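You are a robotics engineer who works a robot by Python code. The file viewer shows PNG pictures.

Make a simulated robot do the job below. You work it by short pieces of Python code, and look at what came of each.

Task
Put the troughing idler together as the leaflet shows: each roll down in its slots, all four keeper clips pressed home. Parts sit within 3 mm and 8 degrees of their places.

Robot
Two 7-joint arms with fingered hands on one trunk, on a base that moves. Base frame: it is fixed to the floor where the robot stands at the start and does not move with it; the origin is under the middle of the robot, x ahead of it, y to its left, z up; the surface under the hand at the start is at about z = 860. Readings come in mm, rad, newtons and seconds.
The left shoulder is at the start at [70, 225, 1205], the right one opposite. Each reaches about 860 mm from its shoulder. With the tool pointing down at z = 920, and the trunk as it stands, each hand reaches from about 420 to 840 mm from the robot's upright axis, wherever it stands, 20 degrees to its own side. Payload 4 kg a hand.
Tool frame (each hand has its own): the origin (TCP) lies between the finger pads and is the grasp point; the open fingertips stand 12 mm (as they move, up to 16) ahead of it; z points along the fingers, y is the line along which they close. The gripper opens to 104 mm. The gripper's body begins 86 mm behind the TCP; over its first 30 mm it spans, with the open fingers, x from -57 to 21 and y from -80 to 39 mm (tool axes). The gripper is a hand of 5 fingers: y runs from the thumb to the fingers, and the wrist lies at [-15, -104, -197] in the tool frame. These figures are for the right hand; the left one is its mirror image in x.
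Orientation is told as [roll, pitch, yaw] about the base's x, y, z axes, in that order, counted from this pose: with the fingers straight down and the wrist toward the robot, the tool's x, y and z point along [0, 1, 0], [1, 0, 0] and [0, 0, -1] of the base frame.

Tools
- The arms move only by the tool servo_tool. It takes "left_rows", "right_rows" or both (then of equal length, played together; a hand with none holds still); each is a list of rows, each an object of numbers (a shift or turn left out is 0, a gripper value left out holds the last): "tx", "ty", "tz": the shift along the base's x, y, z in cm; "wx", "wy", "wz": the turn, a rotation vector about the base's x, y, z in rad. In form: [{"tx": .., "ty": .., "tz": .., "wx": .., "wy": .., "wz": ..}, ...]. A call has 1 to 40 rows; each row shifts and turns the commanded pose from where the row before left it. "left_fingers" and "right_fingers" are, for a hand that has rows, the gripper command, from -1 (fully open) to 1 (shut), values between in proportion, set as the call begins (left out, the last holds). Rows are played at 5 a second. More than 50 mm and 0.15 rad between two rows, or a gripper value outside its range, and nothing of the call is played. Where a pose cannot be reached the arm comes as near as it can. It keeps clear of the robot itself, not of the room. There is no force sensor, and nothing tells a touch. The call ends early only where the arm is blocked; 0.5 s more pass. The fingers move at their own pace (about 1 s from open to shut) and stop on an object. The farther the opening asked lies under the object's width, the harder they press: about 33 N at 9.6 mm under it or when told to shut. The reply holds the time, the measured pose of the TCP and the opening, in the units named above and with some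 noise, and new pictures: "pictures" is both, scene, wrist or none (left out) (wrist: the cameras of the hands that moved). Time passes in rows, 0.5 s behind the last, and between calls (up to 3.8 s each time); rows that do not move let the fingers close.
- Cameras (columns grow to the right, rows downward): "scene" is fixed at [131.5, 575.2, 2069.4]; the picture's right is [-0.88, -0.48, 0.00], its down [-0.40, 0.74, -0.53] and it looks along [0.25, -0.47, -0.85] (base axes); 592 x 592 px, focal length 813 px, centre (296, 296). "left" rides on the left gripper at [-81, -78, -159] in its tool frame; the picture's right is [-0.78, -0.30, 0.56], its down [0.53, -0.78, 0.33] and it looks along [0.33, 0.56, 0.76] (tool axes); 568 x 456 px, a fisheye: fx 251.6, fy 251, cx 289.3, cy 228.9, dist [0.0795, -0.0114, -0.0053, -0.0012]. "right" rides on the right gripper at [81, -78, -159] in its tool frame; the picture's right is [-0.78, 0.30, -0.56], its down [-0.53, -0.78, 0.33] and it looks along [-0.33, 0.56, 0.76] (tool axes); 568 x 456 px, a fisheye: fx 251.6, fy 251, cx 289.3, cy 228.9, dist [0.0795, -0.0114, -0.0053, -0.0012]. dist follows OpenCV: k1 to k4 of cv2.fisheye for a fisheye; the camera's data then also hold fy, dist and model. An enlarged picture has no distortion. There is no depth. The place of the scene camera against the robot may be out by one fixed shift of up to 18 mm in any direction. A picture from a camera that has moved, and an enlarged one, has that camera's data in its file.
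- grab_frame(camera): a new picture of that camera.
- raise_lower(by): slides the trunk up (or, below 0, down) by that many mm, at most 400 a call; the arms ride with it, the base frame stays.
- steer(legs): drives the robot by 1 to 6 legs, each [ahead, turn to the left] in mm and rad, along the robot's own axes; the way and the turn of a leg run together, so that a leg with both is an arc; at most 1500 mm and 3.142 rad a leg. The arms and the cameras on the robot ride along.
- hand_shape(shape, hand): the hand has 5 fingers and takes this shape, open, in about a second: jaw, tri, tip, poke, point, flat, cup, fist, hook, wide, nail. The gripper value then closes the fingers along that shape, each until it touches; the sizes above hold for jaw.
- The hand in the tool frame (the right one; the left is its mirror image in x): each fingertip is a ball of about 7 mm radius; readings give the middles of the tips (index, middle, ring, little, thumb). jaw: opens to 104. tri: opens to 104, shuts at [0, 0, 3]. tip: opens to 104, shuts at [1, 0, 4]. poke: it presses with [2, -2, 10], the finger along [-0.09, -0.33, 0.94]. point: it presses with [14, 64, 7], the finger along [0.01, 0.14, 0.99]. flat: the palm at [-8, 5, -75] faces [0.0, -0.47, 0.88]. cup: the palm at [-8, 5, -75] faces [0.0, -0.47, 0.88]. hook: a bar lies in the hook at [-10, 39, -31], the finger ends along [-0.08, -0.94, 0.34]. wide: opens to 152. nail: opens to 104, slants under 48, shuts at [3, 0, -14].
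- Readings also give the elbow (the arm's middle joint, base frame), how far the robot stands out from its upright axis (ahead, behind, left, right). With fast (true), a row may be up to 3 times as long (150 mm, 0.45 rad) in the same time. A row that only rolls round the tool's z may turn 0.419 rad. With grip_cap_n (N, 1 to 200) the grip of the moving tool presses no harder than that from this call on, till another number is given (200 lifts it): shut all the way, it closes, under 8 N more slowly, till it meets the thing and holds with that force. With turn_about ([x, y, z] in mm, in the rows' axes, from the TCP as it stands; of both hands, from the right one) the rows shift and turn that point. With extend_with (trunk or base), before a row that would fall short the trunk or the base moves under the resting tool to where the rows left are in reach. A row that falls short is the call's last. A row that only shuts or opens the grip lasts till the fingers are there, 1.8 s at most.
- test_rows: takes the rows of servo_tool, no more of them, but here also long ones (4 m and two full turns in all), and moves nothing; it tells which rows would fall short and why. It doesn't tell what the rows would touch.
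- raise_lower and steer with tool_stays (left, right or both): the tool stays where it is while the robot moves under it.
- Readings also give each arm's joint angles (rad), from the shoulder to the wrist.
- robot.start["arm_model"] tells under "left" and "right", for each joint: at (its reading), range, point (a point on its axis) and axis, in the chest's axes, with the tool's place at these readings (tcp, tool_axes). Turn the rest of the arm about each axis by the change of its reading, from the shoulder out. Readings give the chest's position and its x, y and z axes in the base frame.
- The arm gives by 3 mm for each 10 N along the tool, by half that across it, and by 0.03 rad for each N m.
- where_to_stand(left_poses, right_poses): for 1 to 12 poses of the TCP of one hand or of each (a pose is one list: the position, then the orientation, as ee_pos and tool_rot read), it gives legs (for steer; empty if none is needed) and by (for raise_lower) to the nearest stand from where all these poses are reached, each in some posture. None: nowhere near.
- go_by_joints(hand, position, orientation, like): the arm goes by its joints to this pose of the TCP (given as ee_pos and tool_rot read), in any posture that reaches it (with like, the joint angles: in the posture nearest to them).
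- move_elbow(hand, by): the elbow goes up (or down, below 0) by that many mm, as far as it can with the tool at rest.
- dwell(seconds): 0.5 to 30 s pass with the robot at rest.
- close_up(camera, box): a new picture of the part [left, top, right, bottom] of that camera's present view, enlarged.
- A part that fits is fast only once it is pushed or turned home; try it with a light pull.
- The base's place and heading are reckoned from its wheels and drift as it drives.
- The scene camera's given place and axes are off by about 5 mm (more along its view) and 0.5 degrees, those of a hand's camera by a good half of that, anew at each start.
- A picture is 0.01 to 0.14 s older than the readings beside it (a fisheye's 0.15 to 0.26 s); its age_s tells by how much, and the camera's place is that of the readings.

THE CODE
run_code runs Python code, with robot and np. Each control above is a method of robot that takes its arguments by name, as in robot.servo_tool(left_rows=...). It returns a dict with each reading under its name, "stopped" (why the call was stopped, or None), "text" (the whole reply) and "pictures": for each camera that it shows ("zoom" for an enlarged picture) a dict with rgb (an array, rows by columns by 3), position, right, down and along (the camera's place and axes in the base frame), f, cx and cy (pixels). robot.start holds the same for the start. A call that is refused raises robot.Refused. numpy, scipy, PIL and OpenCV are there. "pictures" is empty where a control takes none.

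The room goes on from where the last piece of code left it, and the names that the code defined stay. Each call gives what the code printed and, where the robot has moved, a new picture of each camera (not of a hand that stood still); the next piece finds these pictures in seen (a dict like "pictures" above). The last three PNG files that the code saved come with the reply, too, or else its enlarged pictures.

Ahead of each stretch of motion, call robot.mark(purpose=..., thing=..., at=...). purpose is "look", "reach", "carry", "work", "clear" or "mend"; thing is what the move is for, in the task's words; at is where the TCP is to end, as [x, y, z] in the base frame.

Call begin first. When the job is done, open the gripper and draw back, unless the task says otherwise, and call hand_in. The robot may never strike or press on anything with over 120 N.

Request:
begin()

```text
The code runs in /workdir/runs/start0.
time: 0.0
left_ee_pos: [554.4, 260.2, 1233.9]
left_tool_rot: [-0.002, 0.001, 0.0]
left_opening: 103.3
left_shape: jaw
left_fingertips: [[-6.4, 58.4, 2.2], [11.3, 58.9, 4.2], [27.7, 60.2, -0.5], [43.0, 57.1, -19.4], [-0.6, -59.5, 1.6]]
left_joint angles: [1.468, 0.723, -0.641, 1.733, 1.056, -1.977, 0.641]
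left_elbow: [326.7, 436.1, 1194.3]
right_ee_pos: [557.9, -190.4, 1185.8]
right_tool_rot: [0.0, -0.001, 0.0]
right_opening: 103.4
right_shape: jaw
right_fingertips: [[5.9, 57.8, 2.9], [-11.6, 59.5, 3.5], [-27.6, 59.0, 0.1], [-42.7, 56.6, -19.1], [0.3, -58.8, 2.4]]
right_joint angles: [1.567, 0.735, -0.984, 1.826, -2.002, 1.785, -2.238]
right_elbow: [324.6, -434.7, 1216.4]
trunk travel left (down, up): [-700.0, 240.0]
robot x, y, heading: [1.7, -0.8, 0.001]
stands out: [634.0, 270.0, 516.0, 513.0]
chest position: [0.1, -0.9, 1204.5]
chest axes: [[1.0, 0.0, -0.0002], [0.0, 1.0, 0.0], [0.0002, 0.0, 1.0]]
at 0 s; pictures: scene, right, left
```

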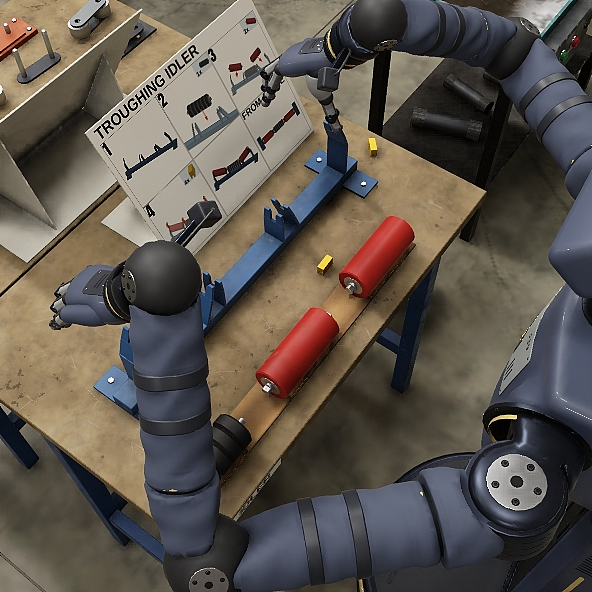

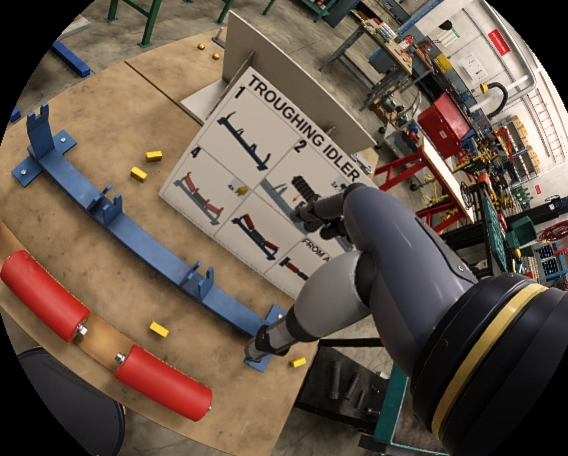

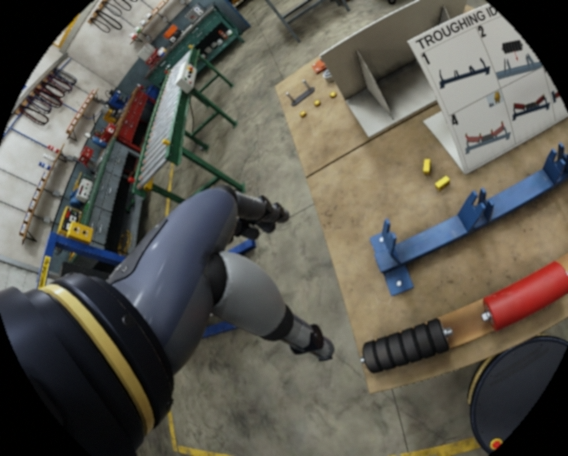

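```python
import numpy as np, cv2, json
from PIL import Image
print(robot.start.keys())
for k,v in robot.start['pictures'].items():
    print(k, {a:(b if a!='rgb' else b.shape) for a,b in v.items()})
print(robot.start['arm_model'])
def cu(cam, box, name):
    r = robot.close_up(camera=cam, box=box)
    p = r['pictures']['zoom']
    Image.fromarray(p['rgb']).save(name+'.png')
    return p
z1 = cu('scene',[80,0,320,240],'leaf_scene')
z2 = cu('right',[150,60,390,300],'leaf_right')
print({a:(b if a!='rgb' else b.shape) for a,b in z2.items()})
```

```text
dict_keys(['stopped', 'text', 'time', 'left_ee_pos', 'left_tool_rot', 'left_opening', 'left_shape', 'left_fingertips', 'left_joint angles', 'left_elbow', 'right_ee_pos', 'right_tool_rot', 'right_opening', 'right_shape', 'right_fingertips', 'right_joint angles', 'right_elbow', 'trunk travel left (down, up)', 'robot x, y, heading', 'stands out', 'chest position', 'chest axes', 'pictures', 'arm_model'])
scene {'position': array([ 131.5,  575.2, 2069.4]), 'right': array([-0.8789, -0.4769,  0.    ]), 'down': array([-0.4038,  0.7441, -0.5323]), 'along': array([ 0.2538, -0.4678, -0.8466]), 'f': 813.3, 'cx': 296.0, 'cy': 296.0, 'age_s': 0.06, 'rgb': (592, 592, 3)}
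right {'position': array([ 481.5, -108. , 1345. ]), 'right': array([ 0.2965, -0.7761,  0.5565]), 'down': array([-0.7765, -0.5351, -0.3326]), 'along': array([ 0.5559, -0.3336, -0.7614]), 'f': 251.6, 'cx': 289.3, 'cy': 228.9, 'fy': 251.0, 'dist': array([ 0.0795, -0.0114, -0.0053, -0.0012]), 'model': 'fisheye', 'age_s': 0.249, 'rgb': (456, 568, 3)}
left {'position': array([ 476.7,  179.5, 1393. ]), 'right': array([-0.2977, -0.7763, -0.5557]), 'down': array([-0.7767,  0.5354, -0.3319]), 'along': array([ 0.5551,  0.3327, -0.7623]), 'f': 251.6, 'cx': 289.3, 'cy': 228.9, 'fy': 251.0, 'dist': array([ 0.0795, -0.0114, -0.0053, -0.0012]), 'model': 'fisheye', 'age_s': 0.251, 'rgb': (456, 568, 3)}
{'left': {'at': [1.46765, 0.72274, -0.64071, 1.73276, 1.05523, -1.97816, 0.64106], 'range': [[-1.15192, 2.96706], [-0.40143, 2.56563], [-2.56563, 2.56563], [0.03491, 2.51327], [-2.86234, 2.86234], [-2.00713, 2.00713], [-3.00197, 3.00197]], 'point': [[69.8, 155.0, 0.1], [69.8, 225.0, 0.1], [143.6, 290.4, -7.5], [325.5, 434.3, -10.2], [376.4, 391.4, 66.0], [450.0, 275.6, 226.1], [483.1, 275.6, 182.1]], 'axis': [[0.0, -1.0, 0.0], [0.1028, 0.0, 0.9947], [-0.7461, -0.6614, 0.0771], [0.4659, -0.6013, -0.6492], [-0.3492, 0.5491, -0.7593], [-0.4776, -0.8015, -0.36], [-0.6019, 0.0, 0.7986]], 'slides': [False, False, False, False, False, False, False], 'tcp': [554.5, 260.6, 28.8], 'tool_axes': [[-0.0001, 1.0, 0.0], [1.0, 0.0001, 0.0001], [0.0001, 0.0, -1.0]]}, 'right': {'at': [1.56731, 0.73443, -0.98471, 1.82614, -2.00172, 1.7853, -2.23804], 'range': [[-1.15192, 2.96706], [-0.40143, 2.56563], [-2.56563, 2.56563], [0.03491, 2.51327], [-2.86234, 2.86234], [-2.00713, 2.00713], [-3.00197, 3.00197]], 'point': [[69.8, -155.0, 0.1], [69.8, -225.0, 0.1], [143.2, -291.4, -0.2], [325.9, -433.8, 10.3], [378.3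, -367.5, 66.0], [453.0, -205.7, 178.6], [486.1, -205.7, 134.6]], 'axis': [[0.0, -1.0, 0.0], [-0.0033, 0.0, -1.0], [0.7422, -0.6702, -0.0025], [-0.3679, -0.4105, 0.8344], [0.3546, 0.7675, 0.534], [-0.6273, 0.6188, -0.4728], [0.602, 0.0002, -0.7985]], 'slides': [False, False, False, False, False, False, False], 'tcp': [557.5, -190.7, -18.7], 'tool_axes': [[-0.0002, 1.0, 0.0001], [1.0, 0.0002, 0.0002], [0.0002, 0.0001, -1.0]]}}
{'position': array([ 481.5, -108. , 1345. ]), 'right': array([ 0.2965, -0.7761,  0.5565]), 'down': array([-0.7765, -0.5351, -0.3326]), 'along': array([ 0.5559, -0.3336, -0.7614]), 'f': 483.1, 'cx': 336.6, 'cy': 412.4, 'age_s': 0.249, 'rgb': (568, 568, 3)}
at 0 s; pictures: leaf_scene.png, leaf_right.png
```

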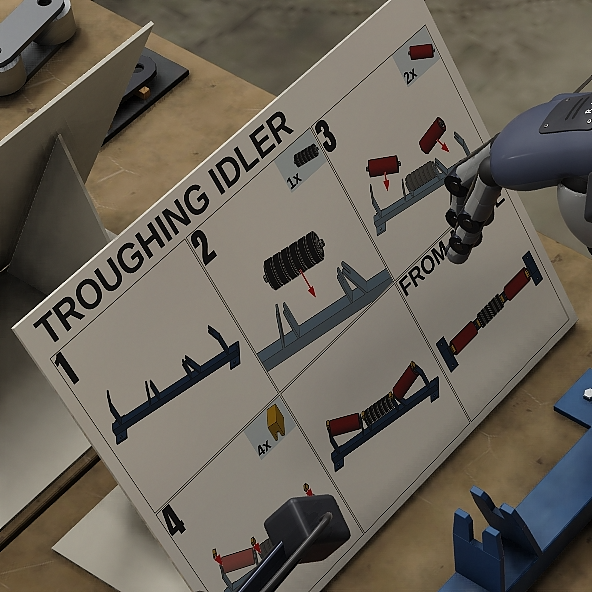

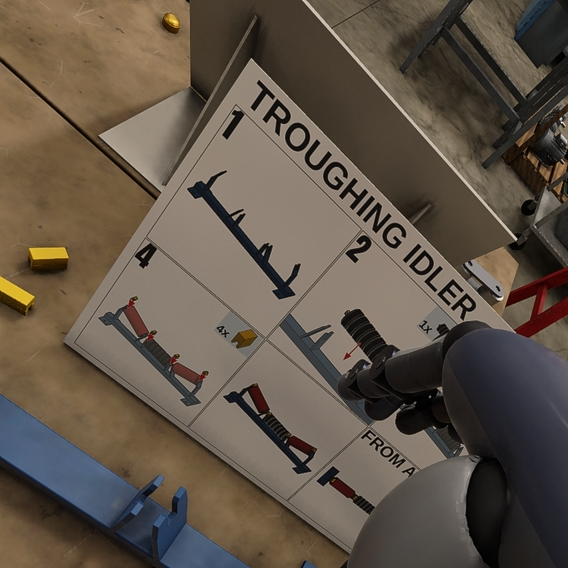

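```python
z1 = cu('right',[170,165,250,245],'a')
z2 = cu('right',[222,205,292,275],'b')
z3 = cu('scene',[165,140,275,250],'c')
```

```text
at 0 s; pictures: a.png, b.png, c.png
```

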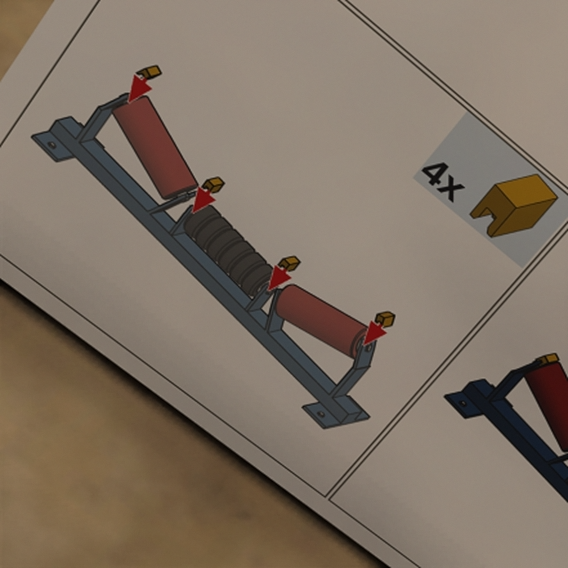

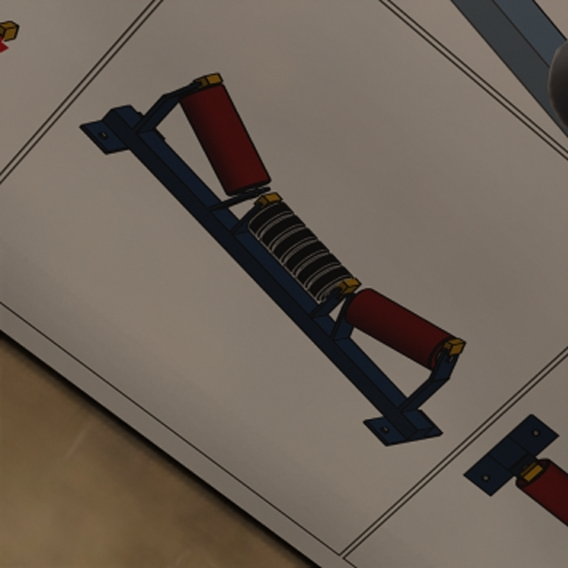

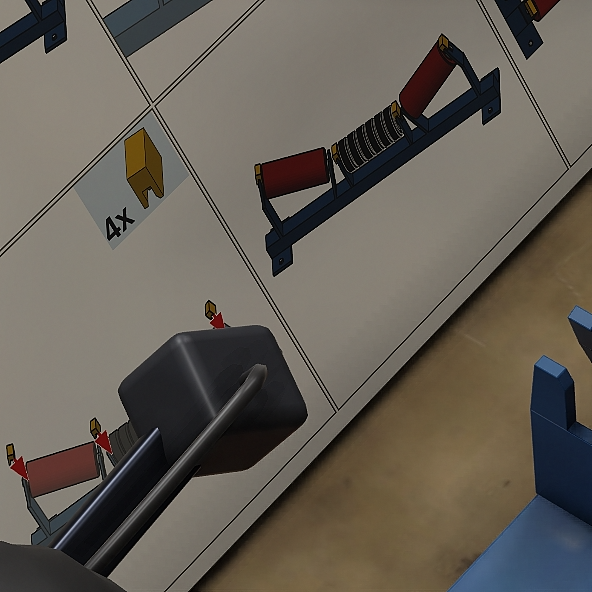

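```python
z1 = cu('scene',[240,175,320,255],'a')
z2 = cu('scene',[295,105,395,205],'b')
z3 = cu('scene',[170,250,250,330],'c')
```

```text
at 0 s; pictures: a.png, b.png, c.png
```

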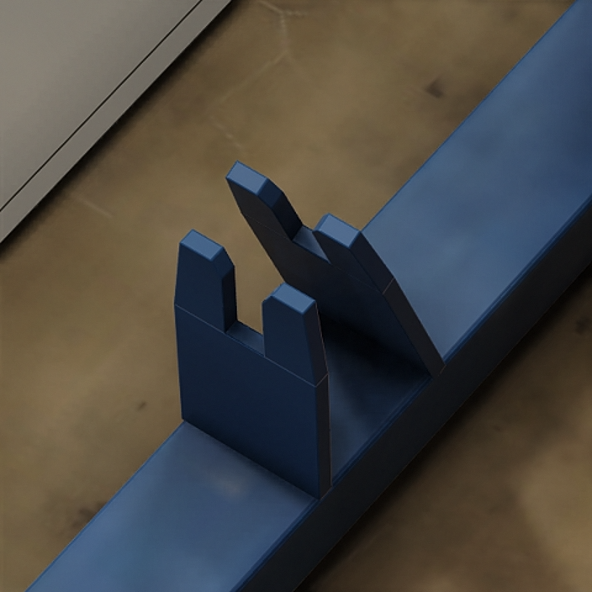

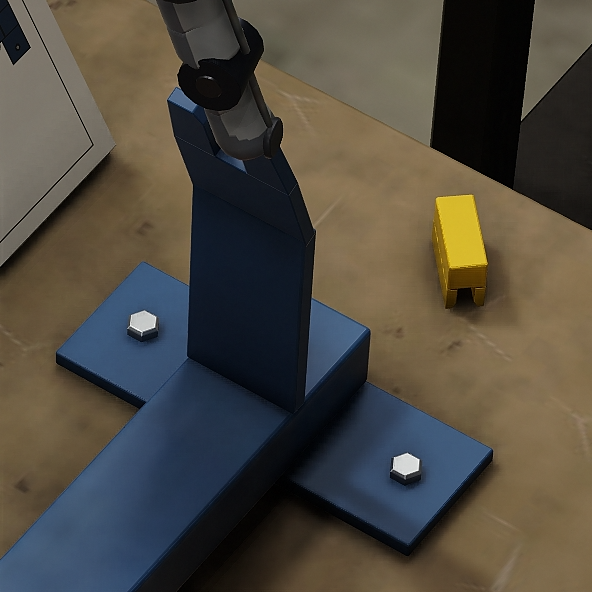

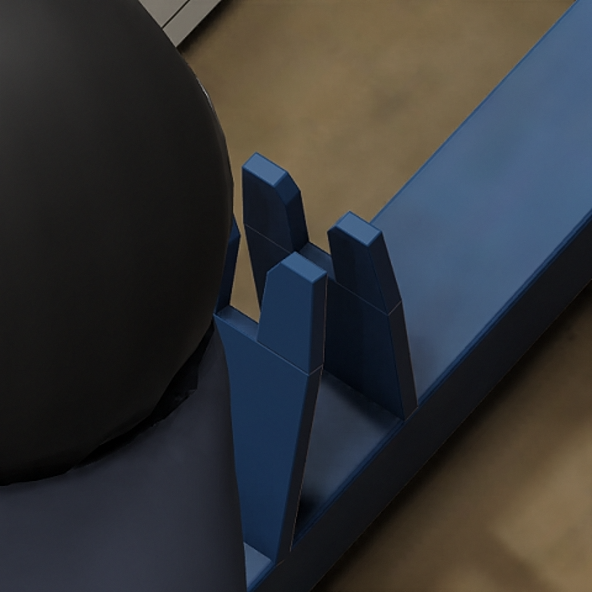

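```python
z1 = cu('right',[10,95,90,175],'a')
z2 = cu('right',[75,170,145,240],'b')
z3 = cu('right',[165,245,235,315],'c')
```

```text
at 0 s; pictures: a.png, b.png, c.png
```

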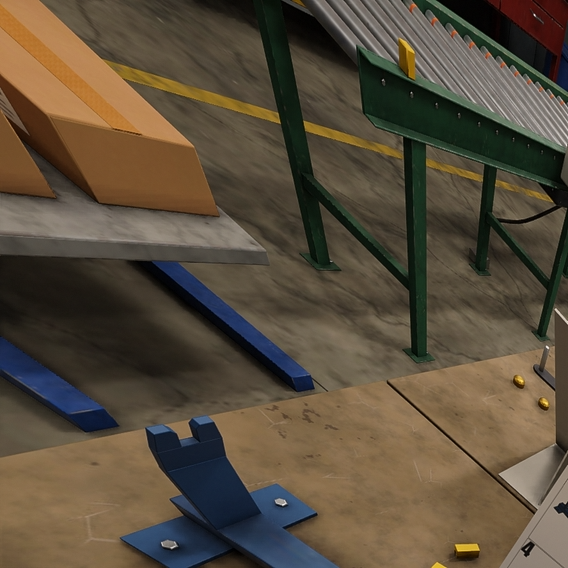

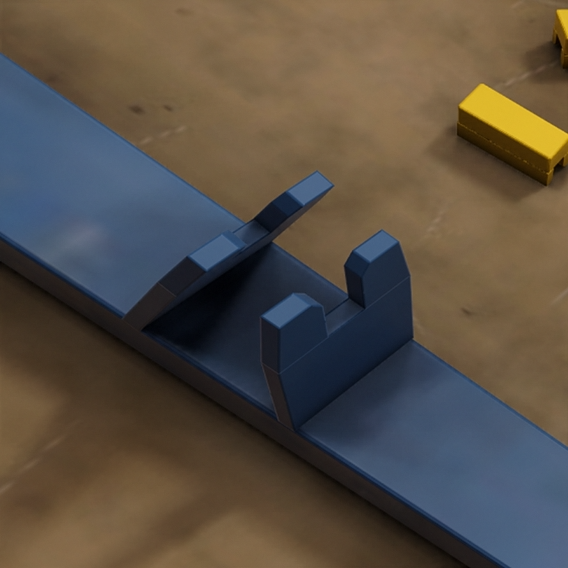

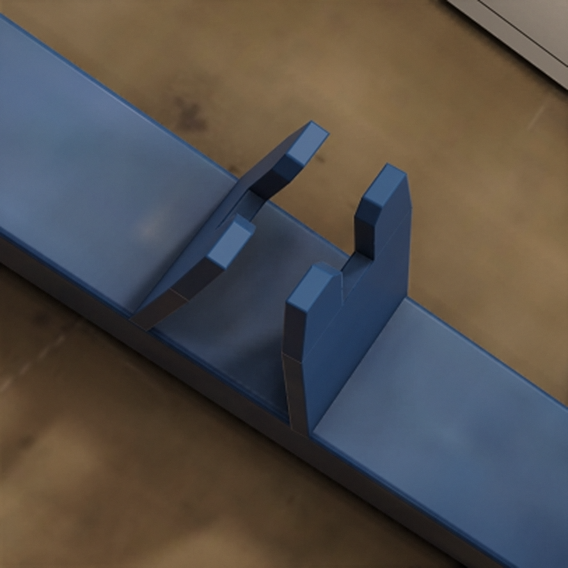

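```python
z1 = cu('scene',[305,205,425,325],'a')
z2 = cu('scene',[245,295,355,405],'b')
z3 = cu('scene',[195,380,295,480],'c')
```

```text
at 0 s; pictures: a.png, b.png, c.png
```

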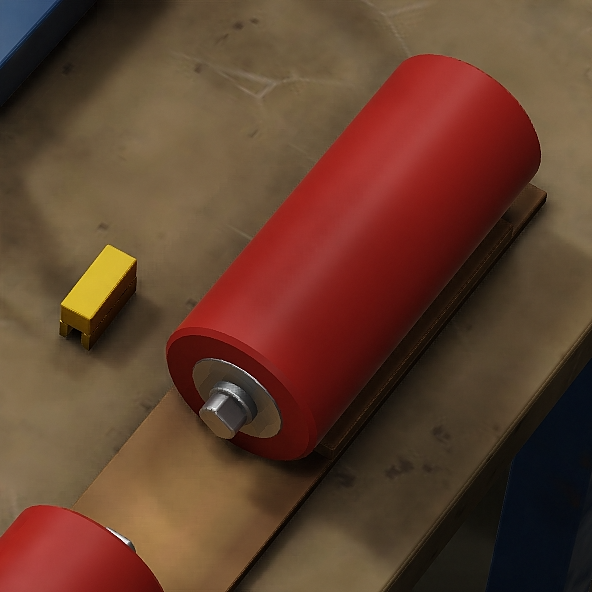

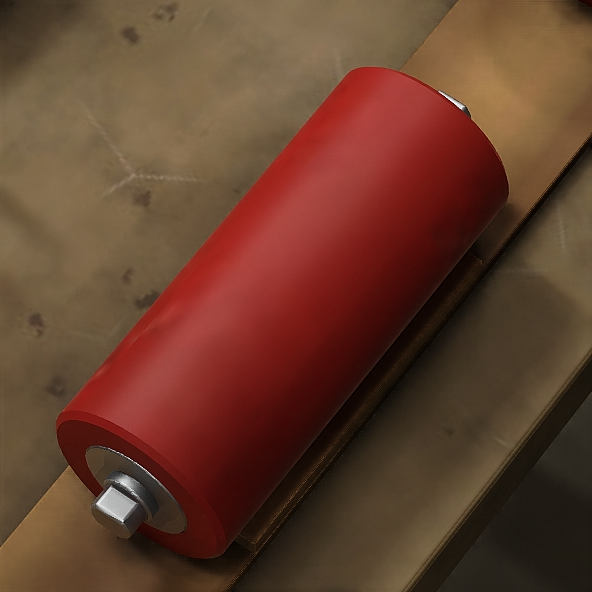

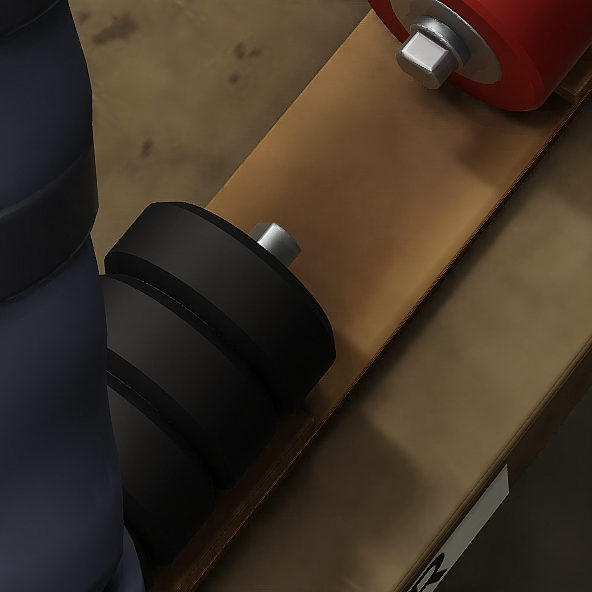

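```python
z1 = cu('right',[60,305,140,385],'a')
z2 = cu('left',[350,290,470,410],'b')
z3 = cu('left',[410,145,470,205],'c')
```

```text
at 0 s; pictures: a.png, b.png, c.png
```

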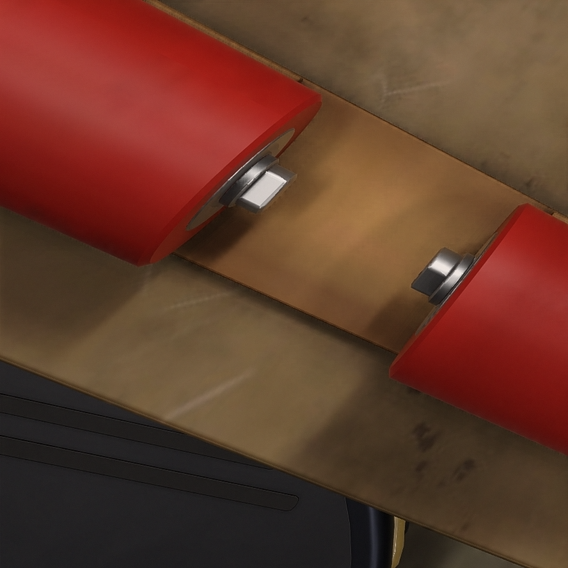

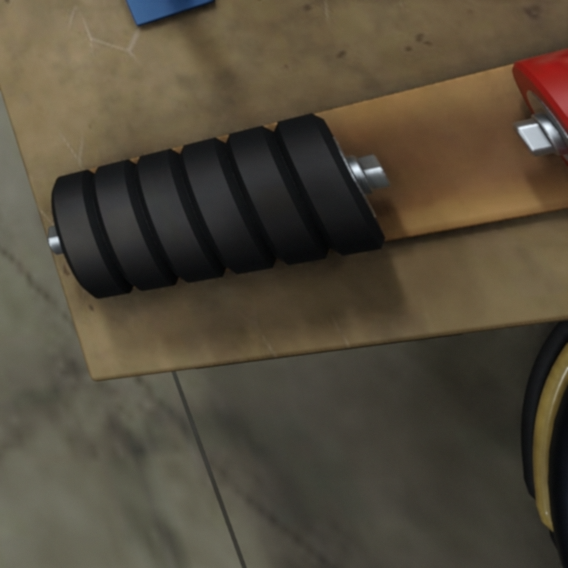

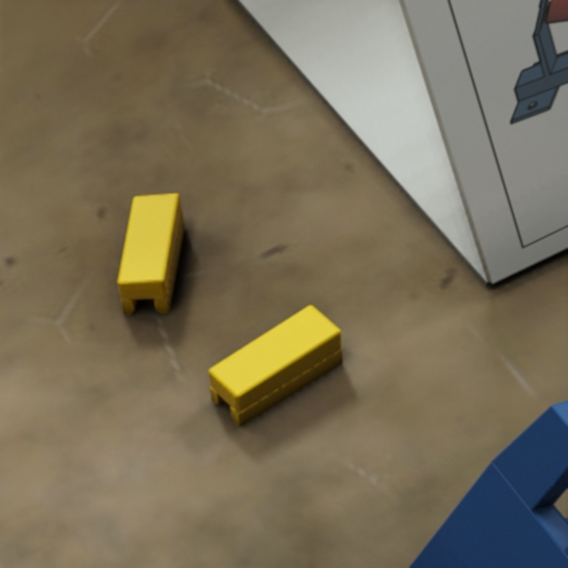

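```python
Z = {}
def cu(cam, box, name, key=None):
    r = robot.close_up(camera=cam, box=[int(round(b)) for b in box])
    p = r['pictures']['zoom']
    if name: Image.fromarray(p['rgb']).save(name+'.png')
    Z[key or name] = p
    return p
def ray(p, u, v):
    if p.get('model')=='fisheye':
        K = np.array([[p['f'],0,p['cx']],[0,p['fy'],p['cy']],[0,0,1]])
        xd = (u-p['cx'])/p['f']; yd=(v-p['cy'])/p['fy']
        td = np.hypot(xd,yd); k=p['dist']; t=td
        for _ in range(30):
            f_ = t*(1+k[0]*t**2+k[1]*t**4+k[2]*t**6+k[3]*t**8)-td
            d_ = 1+3*k[0]*t**2+5*k[1]*t**4+7*k[2]*t**6+9*k[3]*t**8
            t -= f_/d_
        s = np.sin(t)/max(td,1e-9)
        d = xd*s*p['right']+yd*s*p['down']+np.cos(t)*p['along']
    else:
        d = (u-p['cx'])/p['f']*p['right']+(v-p['cy'])/p['f']*p['down']+p['along']
    return np.array(p['position'],float), d/np.linalg.norm(d)
def proj(p, X):
    X = np.asarray(X,float)
    d = X-p['position']
    x = d@p['right']; y=d@p['down']; z=d@p['along']
    if p.get('model')=='fisheye':
        r=np.hypot(x,y); t=np.arctan2(r,z); k=p['dist']
        td=t*(1+k[0]*t**2+k[1]*t**4+k[2]*t**6+k[3]*t**8)
        return np.stack([p['cx']+p['f']*td*x/r, p['cy']+p['fy']*td*y/r],-1)
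    return np.stack([p['cx']+p['f']*x/z, p['cy']+p['f']*y/z],-1)
def onz(p,u,v,z):
    o,d=ray(p,u,v); return o+d*(z-o[2])/d[2]
def tri(obs):
    A=np.zeros((3,3)); b=np.zeros(3); rs=[]
    for p,u,v in obs:
        o,d=ray(p,u,v); M=np.eye(3)-np.outer(d,d); A+=M; b+=M@o; rs.append((o,M))
    X=np.linalg.solve(A,b)
    return X, [round(float(np.linalg.norm(M@(X-o))),2) for o,M in rs]
np.set_printoptions(precision=2, suppress=True, linewidth=160)
S0 = robot.start['pictures']
cu('scene',[335,270,371,306],'sA'); cu('scene',[251,371,287,407],'sB'); cu('scene',[224,404,260,440],'sC')
print({a:(b if a!='rgb' else b.shape) for a,b in Z['sA'].items()})
```

```text
{'position': array([ 131.5,  575.2, 2069.4]), 'right': array([-0.88, -0.48,  0.  ]), 'down': array([-0.4 ,  0.74, -0.53]), 'along': array([ 0.25, -0.47, -0.85]), 'f': 13012.1, 'cx': -616.0, 'cy': 424.0, 'age_s': 0.06, 'rgb': (592, 592, 3)}
at 0 s; pictures: sA.png, sB.png, sC.png
```

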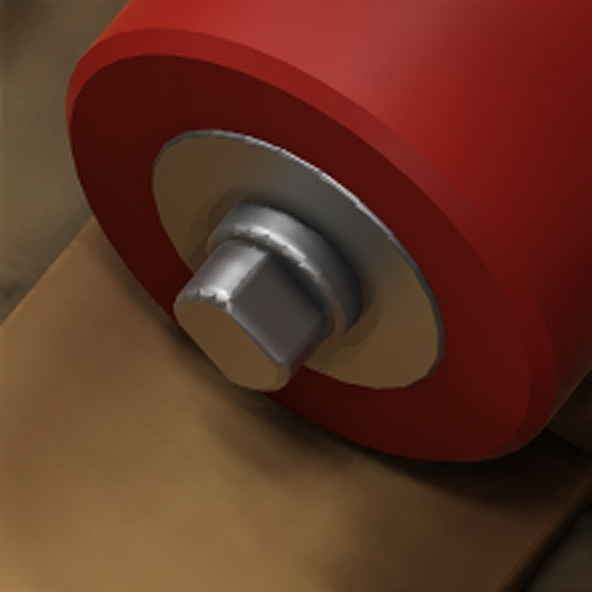

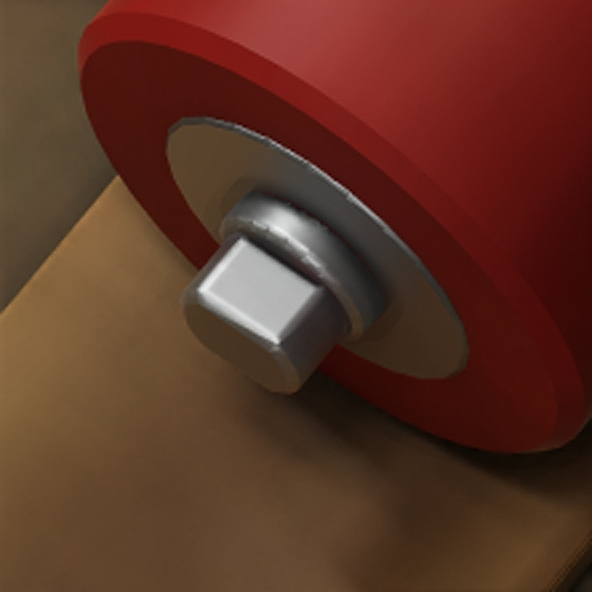

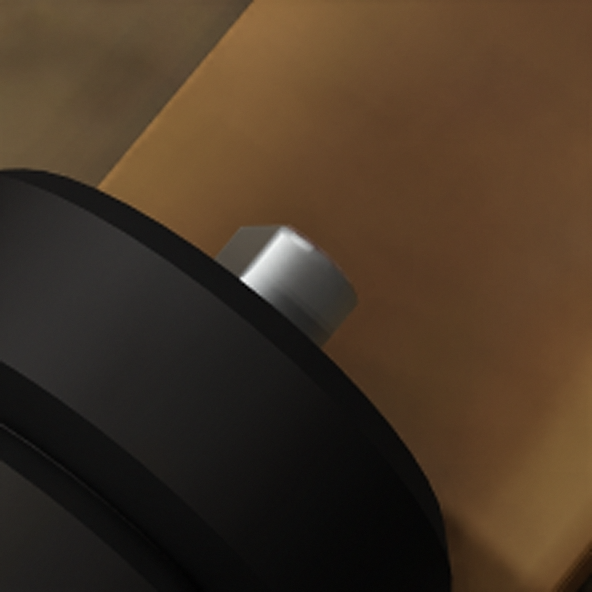

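```python
cu('left',[362,210,452,300],'L_left')
cu('left',[445,175,515,245],'L_cl')
cu('scene',[85,320,185,420],'S_left')
```

```text
at 0 s; pictures: L_left.png, L_cl.png, S_left.png
```

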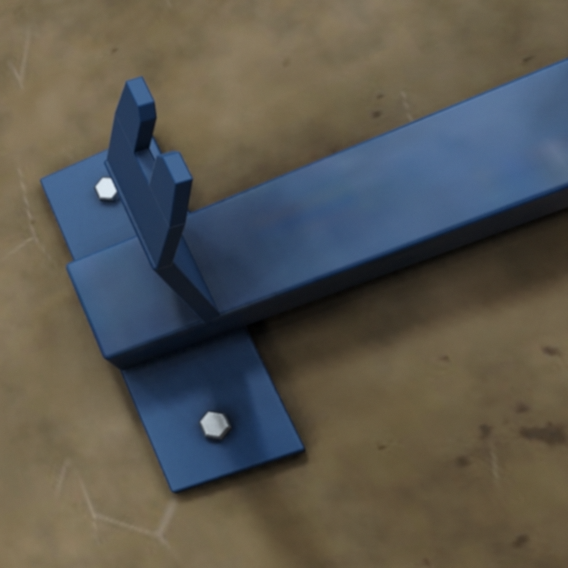

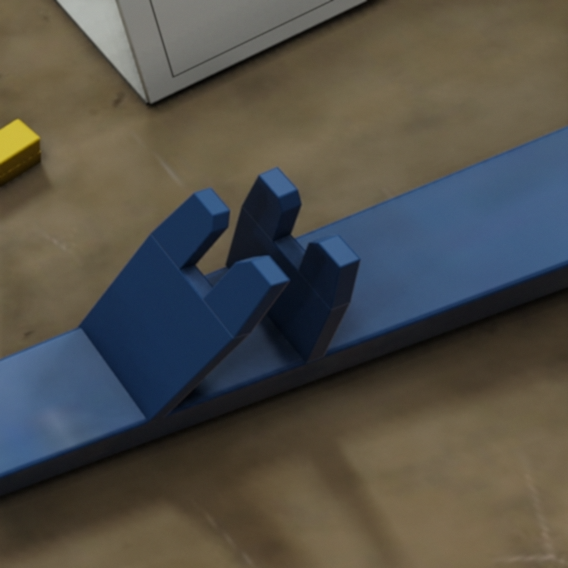

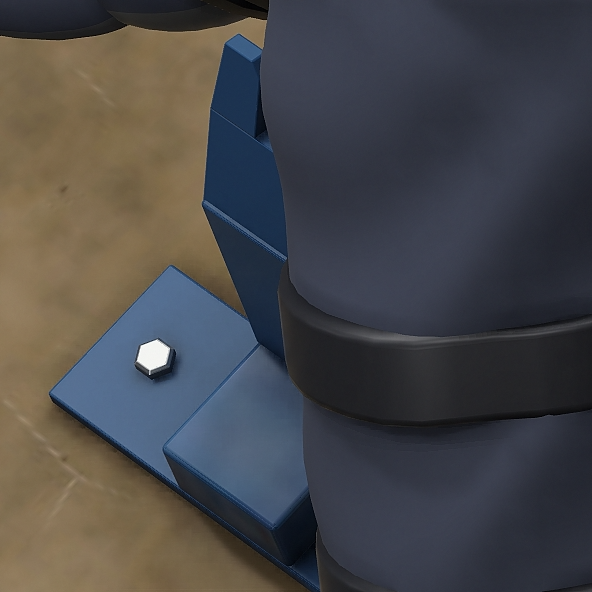

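```python
cu('right',[8,100,88,190],'R_left')
cu('right',[235,295,325,385],'R_right')
cu('left',[520,130,568,200],'L_cr')
for k in ['R_left','R_right','L_cr']: print({a:(b if a!='rgb' else b.shape) for a,b in Z[k].items()})
```

```text
{'position': array([ 481.5, -108. , 1345. ]), 'right': array([ 0.3 , -0.78,  0.56]), 'down': array([-0.78, -0.54, -0.33]), 'along': array([ 0.56, -0.33, -0.76]), 'f': 290.5, 'cx': 622.7, 'cy': 622.7, 'age_s': 0.249, 'rgb': (568, 568, 3)}
{'position': array([ 481.5, -108. , 1345. ]), 'right': array([ 0.3 , -0.78,  0.56]), 'down': array([-0.78, -0.54, -0.33]), 'along': array([ 0.56, -0.33, -0.76]), 'f': 1309.6, 'cx': 339.1, 'cy': -351.2, 'age_s': 0.249, 'rgb': (568, 568, 3)}
{'position': array([ 476.7,  179.5, 1393. ]), 'right': array([-0.3 , -0.78, -0.56]), 'down': array([-0.78,  0.54, -0.33]), 'along': array([ 0.56,  0.33, -0.76]), 'f': 860.9, 'cx': -1030.6, 'cy': 632.7, 'age_s': 0.251, 'rgb': (568, 568, 3)}
at 0 s; pictures: R_left.png, R_right.png, L_cr.png
```

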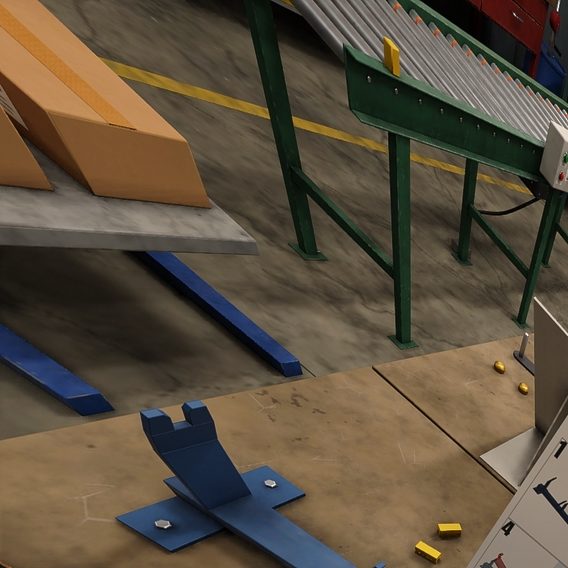

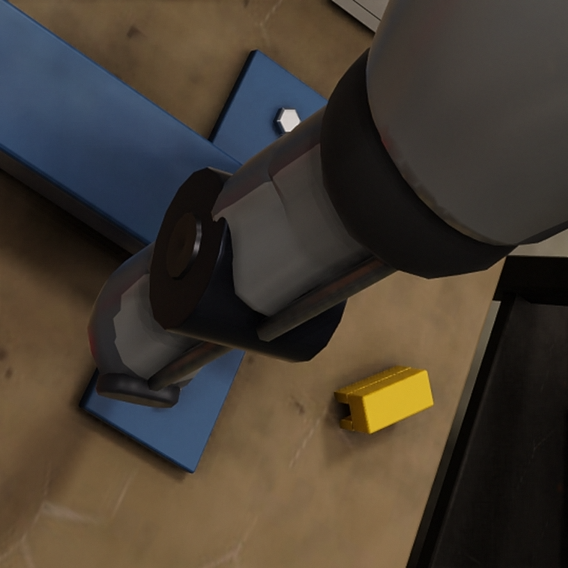

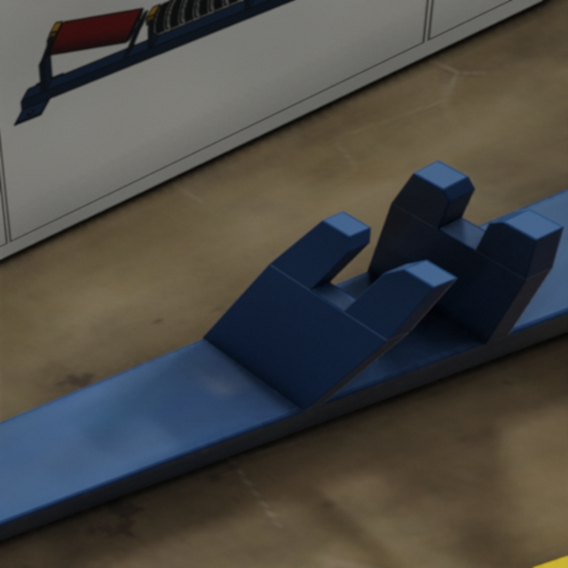

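```python
cu('scene',[240,175,320,255],None,'S_cr'); cu('scene',[295,105,395,205],None,'S_right'); cu('scene',[170,250,250,330],None,'S_cl')
cu('right',[75,170,145,240],None,'R_cl'); cu('right',[165,245,235,315],None,'R_cr')
cu('scene',[305,205,425,325],None,'S_A'); cu('scene',[245,295,355,405],None,'S_B'); cu('scene',[195,380,295,480],None,'S_C')
cu('right',[60,305,140,385],None,'R_AB'); cu('left',[350,290,470,410],None,'L_C'); cu('left',[410,145,470,205],None,'L_clips')
F = {
 # centres of the prong tops
 'CRfar':[('S_cr',201,244),('R_cr',389,184),('L_cr',440,175)],
 'CRnear':[('S_cr',291,299),('R_cr',311,284),('L_cr',531,225)],
}
# identify: in R_cr the left plate is the centre post (vertical), the right plate the slanted one
F = {
 'CRfar':[('S_cr',201,244),('R_cr',309,143),('L_cr',346,223)],
 'CRnear':[('S_cr',291,299),('R_cr',230,244),('L_cr',430,273)],
 'WRfar':[('S_cr',247,177),('R_cr',387,184),('L_cr',441,175)],
 'WRnear':[('S_cr',338,229),('R_cr',310,285),('L_cr',532,225)],
 'CLfar':[('S_cl',264,169),('R_cl',378,246),('L_cl',277,183)],
 'CLnear':[('S_cl',358,229),('R_cl',287,311),('L_cl',339,251)],
 'WLfar':[('R_cl',310,188),('L_cl',211,202)],
 'WLnear':[('S_cl',304,268),('R_cl',216,252),('L_cl',268,272)],
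 'OLfar':[('S_left',243,47),('L_left',140,92),('R_left',193,405)],
 'OLnear':[('L_left',177,167),('R_left',151,413)],
 'boltLfar':[('S_left',154,355),('L_left',106,188),('R_left',270,482)],
 'boltLnear':[('L_left',214,425),('R_left',163,523)],
 'boltRfar':[('S_right',143,323),('R_right',289,120)],
 'clipR':[('S_right',461,231),('R_right',397,400)],
}
for k,o in F.items():
    print(k, *tri([(Z[a],u,v) for a,u,v in o]), '| hands only', tri([(Z[a],u,v) for a,u,v in o if a[0]!='S']) if len([1 for a,u,v in o if a[0]!='S'])>1 else '')
```

```text
CRfar [ 599.57 -156.38  970.83] [13.34, 6.87, 7.3] | hands only (array([ 606.65, -154.29,  965.17]), [1.31, 1.31])
CRnear [ 574.26 -153.89  968.47] [13.21, 7.21, 6.57] | hands only (array([ 580.37, -150.88,  965.01]), [1.3, 1.3])
WRfar [ 597.58 -174.38  976.45] [13.59, 7.39, 7.05] | hands only (array([ 604.43, -172.02,  971.53]), [1.65, 1.65])
WRnear [ 572.16 -171.57  974.88] [13.83, 7.83, 6.63] | hands only (array([ 578.27, -168.15,  971.65]), [1.64, 1.64])
CLfar [619.41   5.98 973.34] [10.96, 5.46, 7.5] | hands only (array([627.35,   8.96, 964.62]), [1.19, 1.19])
CLnear [593.8    9.16 972.28] [11.25, 5.51, 7.21] | hands only (array([600.85,  12.31, 964.96]), [0.99, 0.99])
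WLfar [629.22  26.73 972.03] [1.01, 1.01] | hands only (array([629.22,  26.73, 972.03]), [1.01, 1.01])
WLnear [596.1   26.64 978.71] [11.2, 5.57, 7.38] | hands only (array([603.38,  30.13, 970.86]), [1.11, 1.11])
OLfar [ 640.21  174.56 1036.24] [7.04, 6.11, 3.33] | hands only (array([ 647.13,  179.73, 1028.92]), [0.11, 0.11])
OLnear [ 621.86  182.94 1029.11] [0.37, 0.37] | hands only (array([ 621.86,  182.94, 1029.11]), [0.37, 0.37])
boltLfar [682.5  206.33 884.29] [9.22, 6.15, 5.44] | hands only (array([691.54, 212.09, 874.1 ]), [0.97, 0.97])
boltLnear [589.61 225.05 872.87] [1.01, 1.01] | hands only (array([589.61, 225.05, 872.87]), [1.01, 1.01])
boltRfar [ 600.17 -355.6   902.02] [12.1, 12.1] | hands only 
clipR [ 545.35 -497.03  826.36] [11.18, 11.18] | hands only
at 0 s; pictures: 036_zoom.png, 037_zoom.png, 038_zoom.png
```

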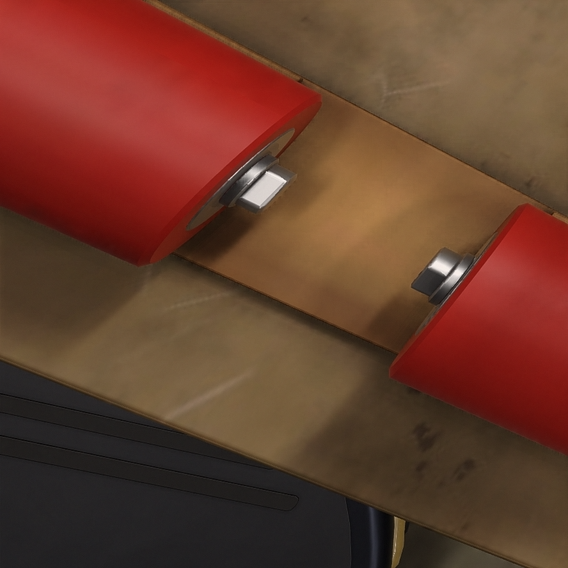

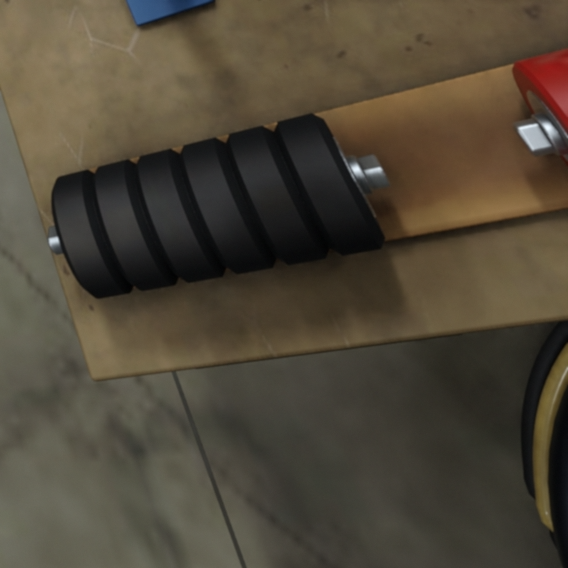

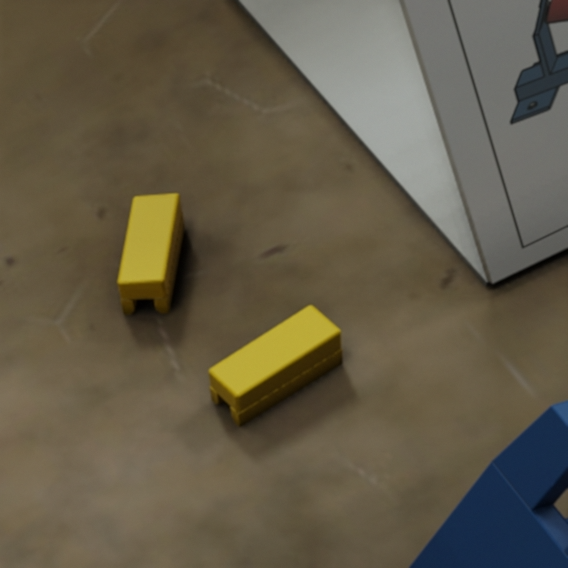

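```python
from scipy.optimize import least_squares
from scipy.spatial.transform import Rotation as Rot
from scipy.spatial import ConvexHull
R0 = np.array([[0,1,0],[1,0,0],[0,0,-1]],float).T   # columns: tool x,y,z in base
def toolR(rpy): return Rot.from_euler('xyz',rpy).as_matrix()@R0
P = dict(fx=604.,fy=-71.,yaw=-0.126,Sc=82.2,Zs=945.,T=8.,Hs=20.,Wt=38.,Wp=50.,Ws=14.5,cw=2.,ch=3.,Zb=896.,Sw=108.,Zw=953.,a=0.38,Lw=163.,Wb=50.,Ho=28.,So=272.,Se=310.)
def fr(P):
    c,s=np.cos(P['yaw']),np.sin(P['yaw'])
    return np.array([P['fx'],P['fy'],0]), np.array([c,s,0]), np.array([-s,c,0])
UP=np.array([0,0,1.])
def plate(P,name):
    o,ew,es=fr(P); sg=1 if name[1]=='L' else -1
    if name[0]=='C': return o+es*sg*P['Sc']+UP*P['Zs'], ew, UP, es
    a=P['a']; up=-sg*np.sin(a)*es+np.cos(a)*UP; n=np.cos(a)*es+sg*np.sin(a)*UP
    c=o+es*sg*P['Sw']+UP*P['Zw']
    if name[0]=='O': c=c+sg*P['Lw']*n
    return c,ew,up,n
def ppt(P,name,kind,side,face):
    c,ew,up,n=plate(P,name); c=c+n*face*P['T']/2
    w,h={'to':(P['Wt']/2,P['Hs']),'ti':(P['Ws']/2+P['cw'],P['Hs']),'cb':(P['Ws']/2,P['Hs']-P['ch']),'sb':(P['Ws']/2,0),'sh':(P['Wp']/2,0),'ba':(P['Wp']/2,None),'kn':(P['Wp']/2,-P['Ho'])}[kind]
    if h is None: h=(P['Zb']-c[2])/up[2]
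    return c+ew*side*w+up*h
OBS=[]
def add(im,name,lst):
    for kind,side,face,u,v in lst: OBS.append((im,name,kind,side,face,u,v))
add('S_cr','CR',[('to',1,1,181,241),('to',1,-1,192,229),('ti',1,-1,223,248),('ti',1,1,211,260),('ti',-1,1,272,295),('ti',-1,-1,284,283),('to',-1,-1,314,302),('to',-1,1,302,314),('sb',1,1,225,333),('sb',-1,1,265,358),('sh',1,1,175,305),('sh',-1,1,315,386),('sh',-1,-1,327,374),('ba',1,1,182,420),('ba',-1,1,319,499),('cb',1,1,222,277),('cb',-1,1,263,302)])
add('S_cr','WR',[('to',1,1,226,177),('to',1,-1,238,161),('ti',1,-1,269,179),('ti',1,1,256,195),('ti',-1,1,317,229),('ti',-1,-1,329,213),('to',-1,-1,361,231),('to',-1,1,348,247),('sh',-1,1,381,292),('sh',-1,-1,395,278),('ba',-1,1,432,376),('ba',-1,-1,443,366)])
add('R_cr','CR',[('to',1,1,312,121),('to',1,-1,329,134),('ti',1,-1,305,165),('ti',1,1,288,153),('ti',-1,1,238,215),('ti',-1,-1,255,228),('to',-1,-1,225,269),('to',-1,1,208,256),('sh',-1,1,171,289),('sh',-1,-1,188,300),('ba',-1,1,133,317),('ba',-1,-1,149,330)])
add('R_cr','WR',[('to',1,1,388,163),('to',1,-1,406,175),('ti',1,-1,383,207),('ti',1,1,365,195),('ti',-1,1,316,262),('ti',-1,-1,335,271),('to',-1,-1,306,311),('to',-1,1,286,301),('sh',-1,1,283,353),('sh',-1,-1,302,364),('ba',-1,1,291,426),('ba',-1,-1,308,435),('ba',1,-1,407,297),('sb',-1,-1,342,305),('sb',1,-1,371,263)])
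add('R_cl','CL',[('to',1,1,381,229),('to',1,-1,398,241),('to',-1,1,261,316),('to',-1,-1,278,329),('ba',1,-1,413,340),('ba',-1,-1,296,429),('sb',1,-1,364,308),('sb',-1,-1,327,335),('sh',-1,-1,279,374),('sh',1,-1,411,277)])
add('R_cl','WL',[('to',1,1,318,171),('to',1,-1,334,186),('to',-1,1,189,256),('to',-1,-1,206,272),('ba',-1,1,125,318),('ba',-1,-1,140,330)])
add('S_cl','CL',[('to',1,1,243,166),('to',1,-1,256,152),('to',-1,-1,382,232),('to',-1,1,369,246),('sh',1,1,245,226),('sh',-1,1,389,315),('sh',-1,-1,402,302),('ba',-1,1,405,420)])
add('S_cl','WL',[('to',-1,1,314,283),('to',-1,-1,327,272),('sh',-1,1,309,375),('ba',-1,1,277,563),('sb',1,1,215,316),('sb',-1,1,257,341)])
add('L_cl','WL',[('to',1,1,195,192),('to',1,-1,212,188),('to',-1,1,270,287),('to',-1,-1,288,281),('sh',1,1,151,236),('sh',-1,1,234,338),('ba',1,1,81,327),('ba',-1,1,148,419)])
add('L_cl','CL',[('to',1,1,260,174),('to',1,-1,278,168),('to',-1,1,340,267),('to',-1,-1,359,261),('ba',-1,1,306,361)])
add('L_cr','CR',[('to',1,1,324,219),('to',1,-1,344,211),('to',-1,1,436,287),('to',-1,-1,458,279),('sh',1,1,271,265),('ba',1,1,204,339),('ba',-1,1,303,409)])
add('L_cr','WR',[('to',1,1,414,173),('to',1,-1,438,161),('to',-1,1,536,240),('to',-1,-1,562,228),('ba',-1,1,487,342)])
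add('L_left','OL',[('to',1,1,127,80),('to',1,-1,143,77),('to',-1,1,175,183),('to',-1,-1,192,179),('kn',-1,1,157,270),('kn',1,1,105,162)])
add('S_left','OL',[('to',1,1,225,43),('to',1,-1,239,33),('sh',1,1,211,109),('kn',1,1,203,203),('sb',1,1,255,139)])
add('S_right','OR',[('to',1,1,167,100),('to',1,-1,177,87),('sh',1,1,175,137),('kn',1,1,194,185),('kn',-1,1,305,240),('sh',-1,1,288,194)])
add('R_left','OL',[('to',-1,1,140,411),('to',1,-1,207,408)])
CAM={'S':np.zeros(6),'R':np.zeros(6),'L':np.zeros(6)}
def corr(p,c):
    # c: shift (camera axes, mm), rotation (camera axes, rad)
    M=np.stack([p['right'],p['down'],p['along']],1)
    U,_,Vt=np.linalg.svd(M); M=U@Vt
    q=dict(p); q['position']=np.array(p['position'],float)+M@c[:3]
    M2=M@Rot.from_rotvec(c[3:]).as_matrix()
    q['right'],q['down'],q['along']=M2.T
    return q
keys=[k for k in P if k not in('Wb','So','Se')]
def unpack(x):
    Q=dict(P); Q.update(dict(zip(keys,x[:len(keys)]))); c=x[len(keys):].reshape(3,6)
    return Q,dict(zip('SRL',c))
SIG={'S':np.array([12,12,12,.006,.006,.006]),'R':np.array([2,2,3,.004,.004,.004]),'L':np.array([2,2,3,.004,.004,.004])}
def res(x):
    Q,C=unpack(x); cams={k:corr(Z[k],C[k[0]]) for k in set(o[0] for o in OBS)}
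    r=[(proj(cams[im],ppt(Q,n,k,s,f))-[u,v])/1.5 for im,n,k,s,f,u,v in OBS]
    return np.concatenate(r+[C[k]/SIG[k] for k in 'SRL'])
x0=np.concatenate([[P[k] for k in keys],np.zeros(18)])
sol=least_squares(res,x0,loss='soft_l1',x_scale='jac')
P,CAM=unpack(sol.x)
print({k:round(float(v),3) for k,v in P.items()}); np.set_printoptions(precision=4); print(CAM); np.set_printoptions(precision=2)
r=res(sol.x)[:2*len(OBS)].reshape(-1,2)*1.5
print('rms',np.sqrt((r**2).mean()))
for o,e in zip(OBS,r):
    if np.abs(e).max()>3: print(o,e)
```

```text
{'fx': 603.629, 'fy': -70.588, 'yaw': -0.127, 'Sc': 82.355, 'Zs': 939.229, 'T': 4.562, 'Hs': 25.64, 'Wt': 35.415, 'Wp': 40.937, 'Ws': 11.718, 'cw': 2.739, 'ch': 4.539, 'Zb': 894.566, 'Sw': 108.748, 'Zw': 947.387, 'a': 0.35, 'Lw': 164.817, 'Wb': 50.0, 'Ho': 33.7, 'So': 272.0, 'Se': 310.0}
{'S': array([-7.2014,  7.8157,  8.5692,  0.0029, -0.0094, -0.0019]), 'R': array([-0.3661,  1.7889,  0.1776, -0.0001, -0.0017,  0.004 ]), 'L': array([-1.2907, -1.0026, -0.1911, -0.0019, -0.0002, -0.0006])}
rms 1.114571848231778
('R_cr', 'CR', 'ti', -1, 1, 238, 215) [-2.61  4.57]
('R_cr', 'CR', 'ti', -1, -1, 255, 228) [-1.15  4.25]
('R_cr', 'WR', 'ti', -1, -1, 335, 271) [-1.58  3.09]
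('S_right', 'OR', 'kn', -1, 1, 305, 240) [0.45 4.97]
at 0 s; pictures: none, as the robot has not moved
```

```python
def plate_pieces(P,name):
    pcs=[]
    for side in (1,-1):
        pcs.append(np.array([ppt(P,name,k,side,f) for f in (1,-1) for k in ('sb','cb','ti','to','sh')]))
    lo='kn' if name[0]=='O' else 'ba'
    pcs.append(np.array([ppt(P,name,k,s,f) for f in (1,-1) for k,s in (('sh',1),('sh',-1),(lo,-1),(lo,1))]))
    return pcs
def prism_edges(n):
    return [(i,(i+1)%n) for i in range(n)]+[(n+i,n+(i+1)%n) for i in range(n)]+[(i,n+i) for i in range(n)]
NAMES=['CL','CR','WL','WR','OL','OR']
def frame_pieces(P):
    pcs=[]
    for n in NAMES: pcs+=plate_pieces(P,n)
    return pcs
def frame_edges(P):
    E=[]
    for i,pc in enumerate(frame_pieces(P)):
        n=len(pc)//2
        for a,b in prism_edges(n):
            if n==5 and {a%5,b%5}=={0,4}: continue
            if n==4 and {a%4,b%4}=={0,1}: continue
            if n==4 and a%4>=2 and b%4>=2: continue
            E.append((pc[a],pc[b]))
    for nme in NAMES:
        for f in (1,-1): E.append((ppt(P,nme,'sb',1,f),ppt(P,nme,'sb',-1,f)))
    return np.array(E)
def visible(pts,o,pcs,eps=0.15):
    vis=np.ones(len(pts),bool); d=pts-o
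    for pc in pcs:
        eq=ConvexHull(pc).equations
        a=eq[:,:3]@o+eq[:,3]+eps; b=d@eq[:,:3].T
        with np.errstate(divide='ignore',invalid='ignore'):
            t=-a/b
        tin=np.where(b<0,t,-np.inf).max(1); tout=np.where(b>0,t,np.inf).min(1)
        vis&=~((tin<tout)&(tin<1)&(tout>0))
    return vis
def overlay(p,E,name,pcs=None,scale=2,col=(0,255,0),crop=None,img=None):
    im=cv2.resize(p['rgb'],None,fx=scale,fy=scale,interpolation=cv2.INTER_CUBIC) if img is None else img
    E=np.asarray(E); pts=[]
    for a,b in E:
        L=np.linalg.norm(proj(p,a)-proj(p,b))*scale
        if not np.isfinite(L): continue
        n=int(min(max(L/5,2),400)); t=np.linspace(0,1,n)[:,None]; pts.append(a+(b-a)*t)
    pts=np.concatenate(pts)
    pts=pts[(pts-p['position'])@p['along']>1]
    if pcs is not None: pts=pts[visible(pts,p['position'],pcs)]
    for u,v in proj(p,pts)*scale:
        if 0<=u<im.shape[1] and 0<=v<im.shape[0]: cv2.circle(im,(int((u-.5)*16),int((v-.5)*16)),12,col,-1,cv2.LINE_AA,4)
    if name:
        Image.fromarray(im if crop is None else im[crop[1]*scale:crop[3]*scale,crop[0]*scale:crop[2]*scale]).save(name+'.png')
    return im
def camof(k): return corr(Z[k],CAM[k[0]])
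for k,n in (('S_cr','a'),('R_cl','b'),('L_left','c')):
    overlay(camof(k),frame_edges(P),n,frame_pieces(P))
```

```text
at 0 s; pictures: a.png, b.png, c.png
```

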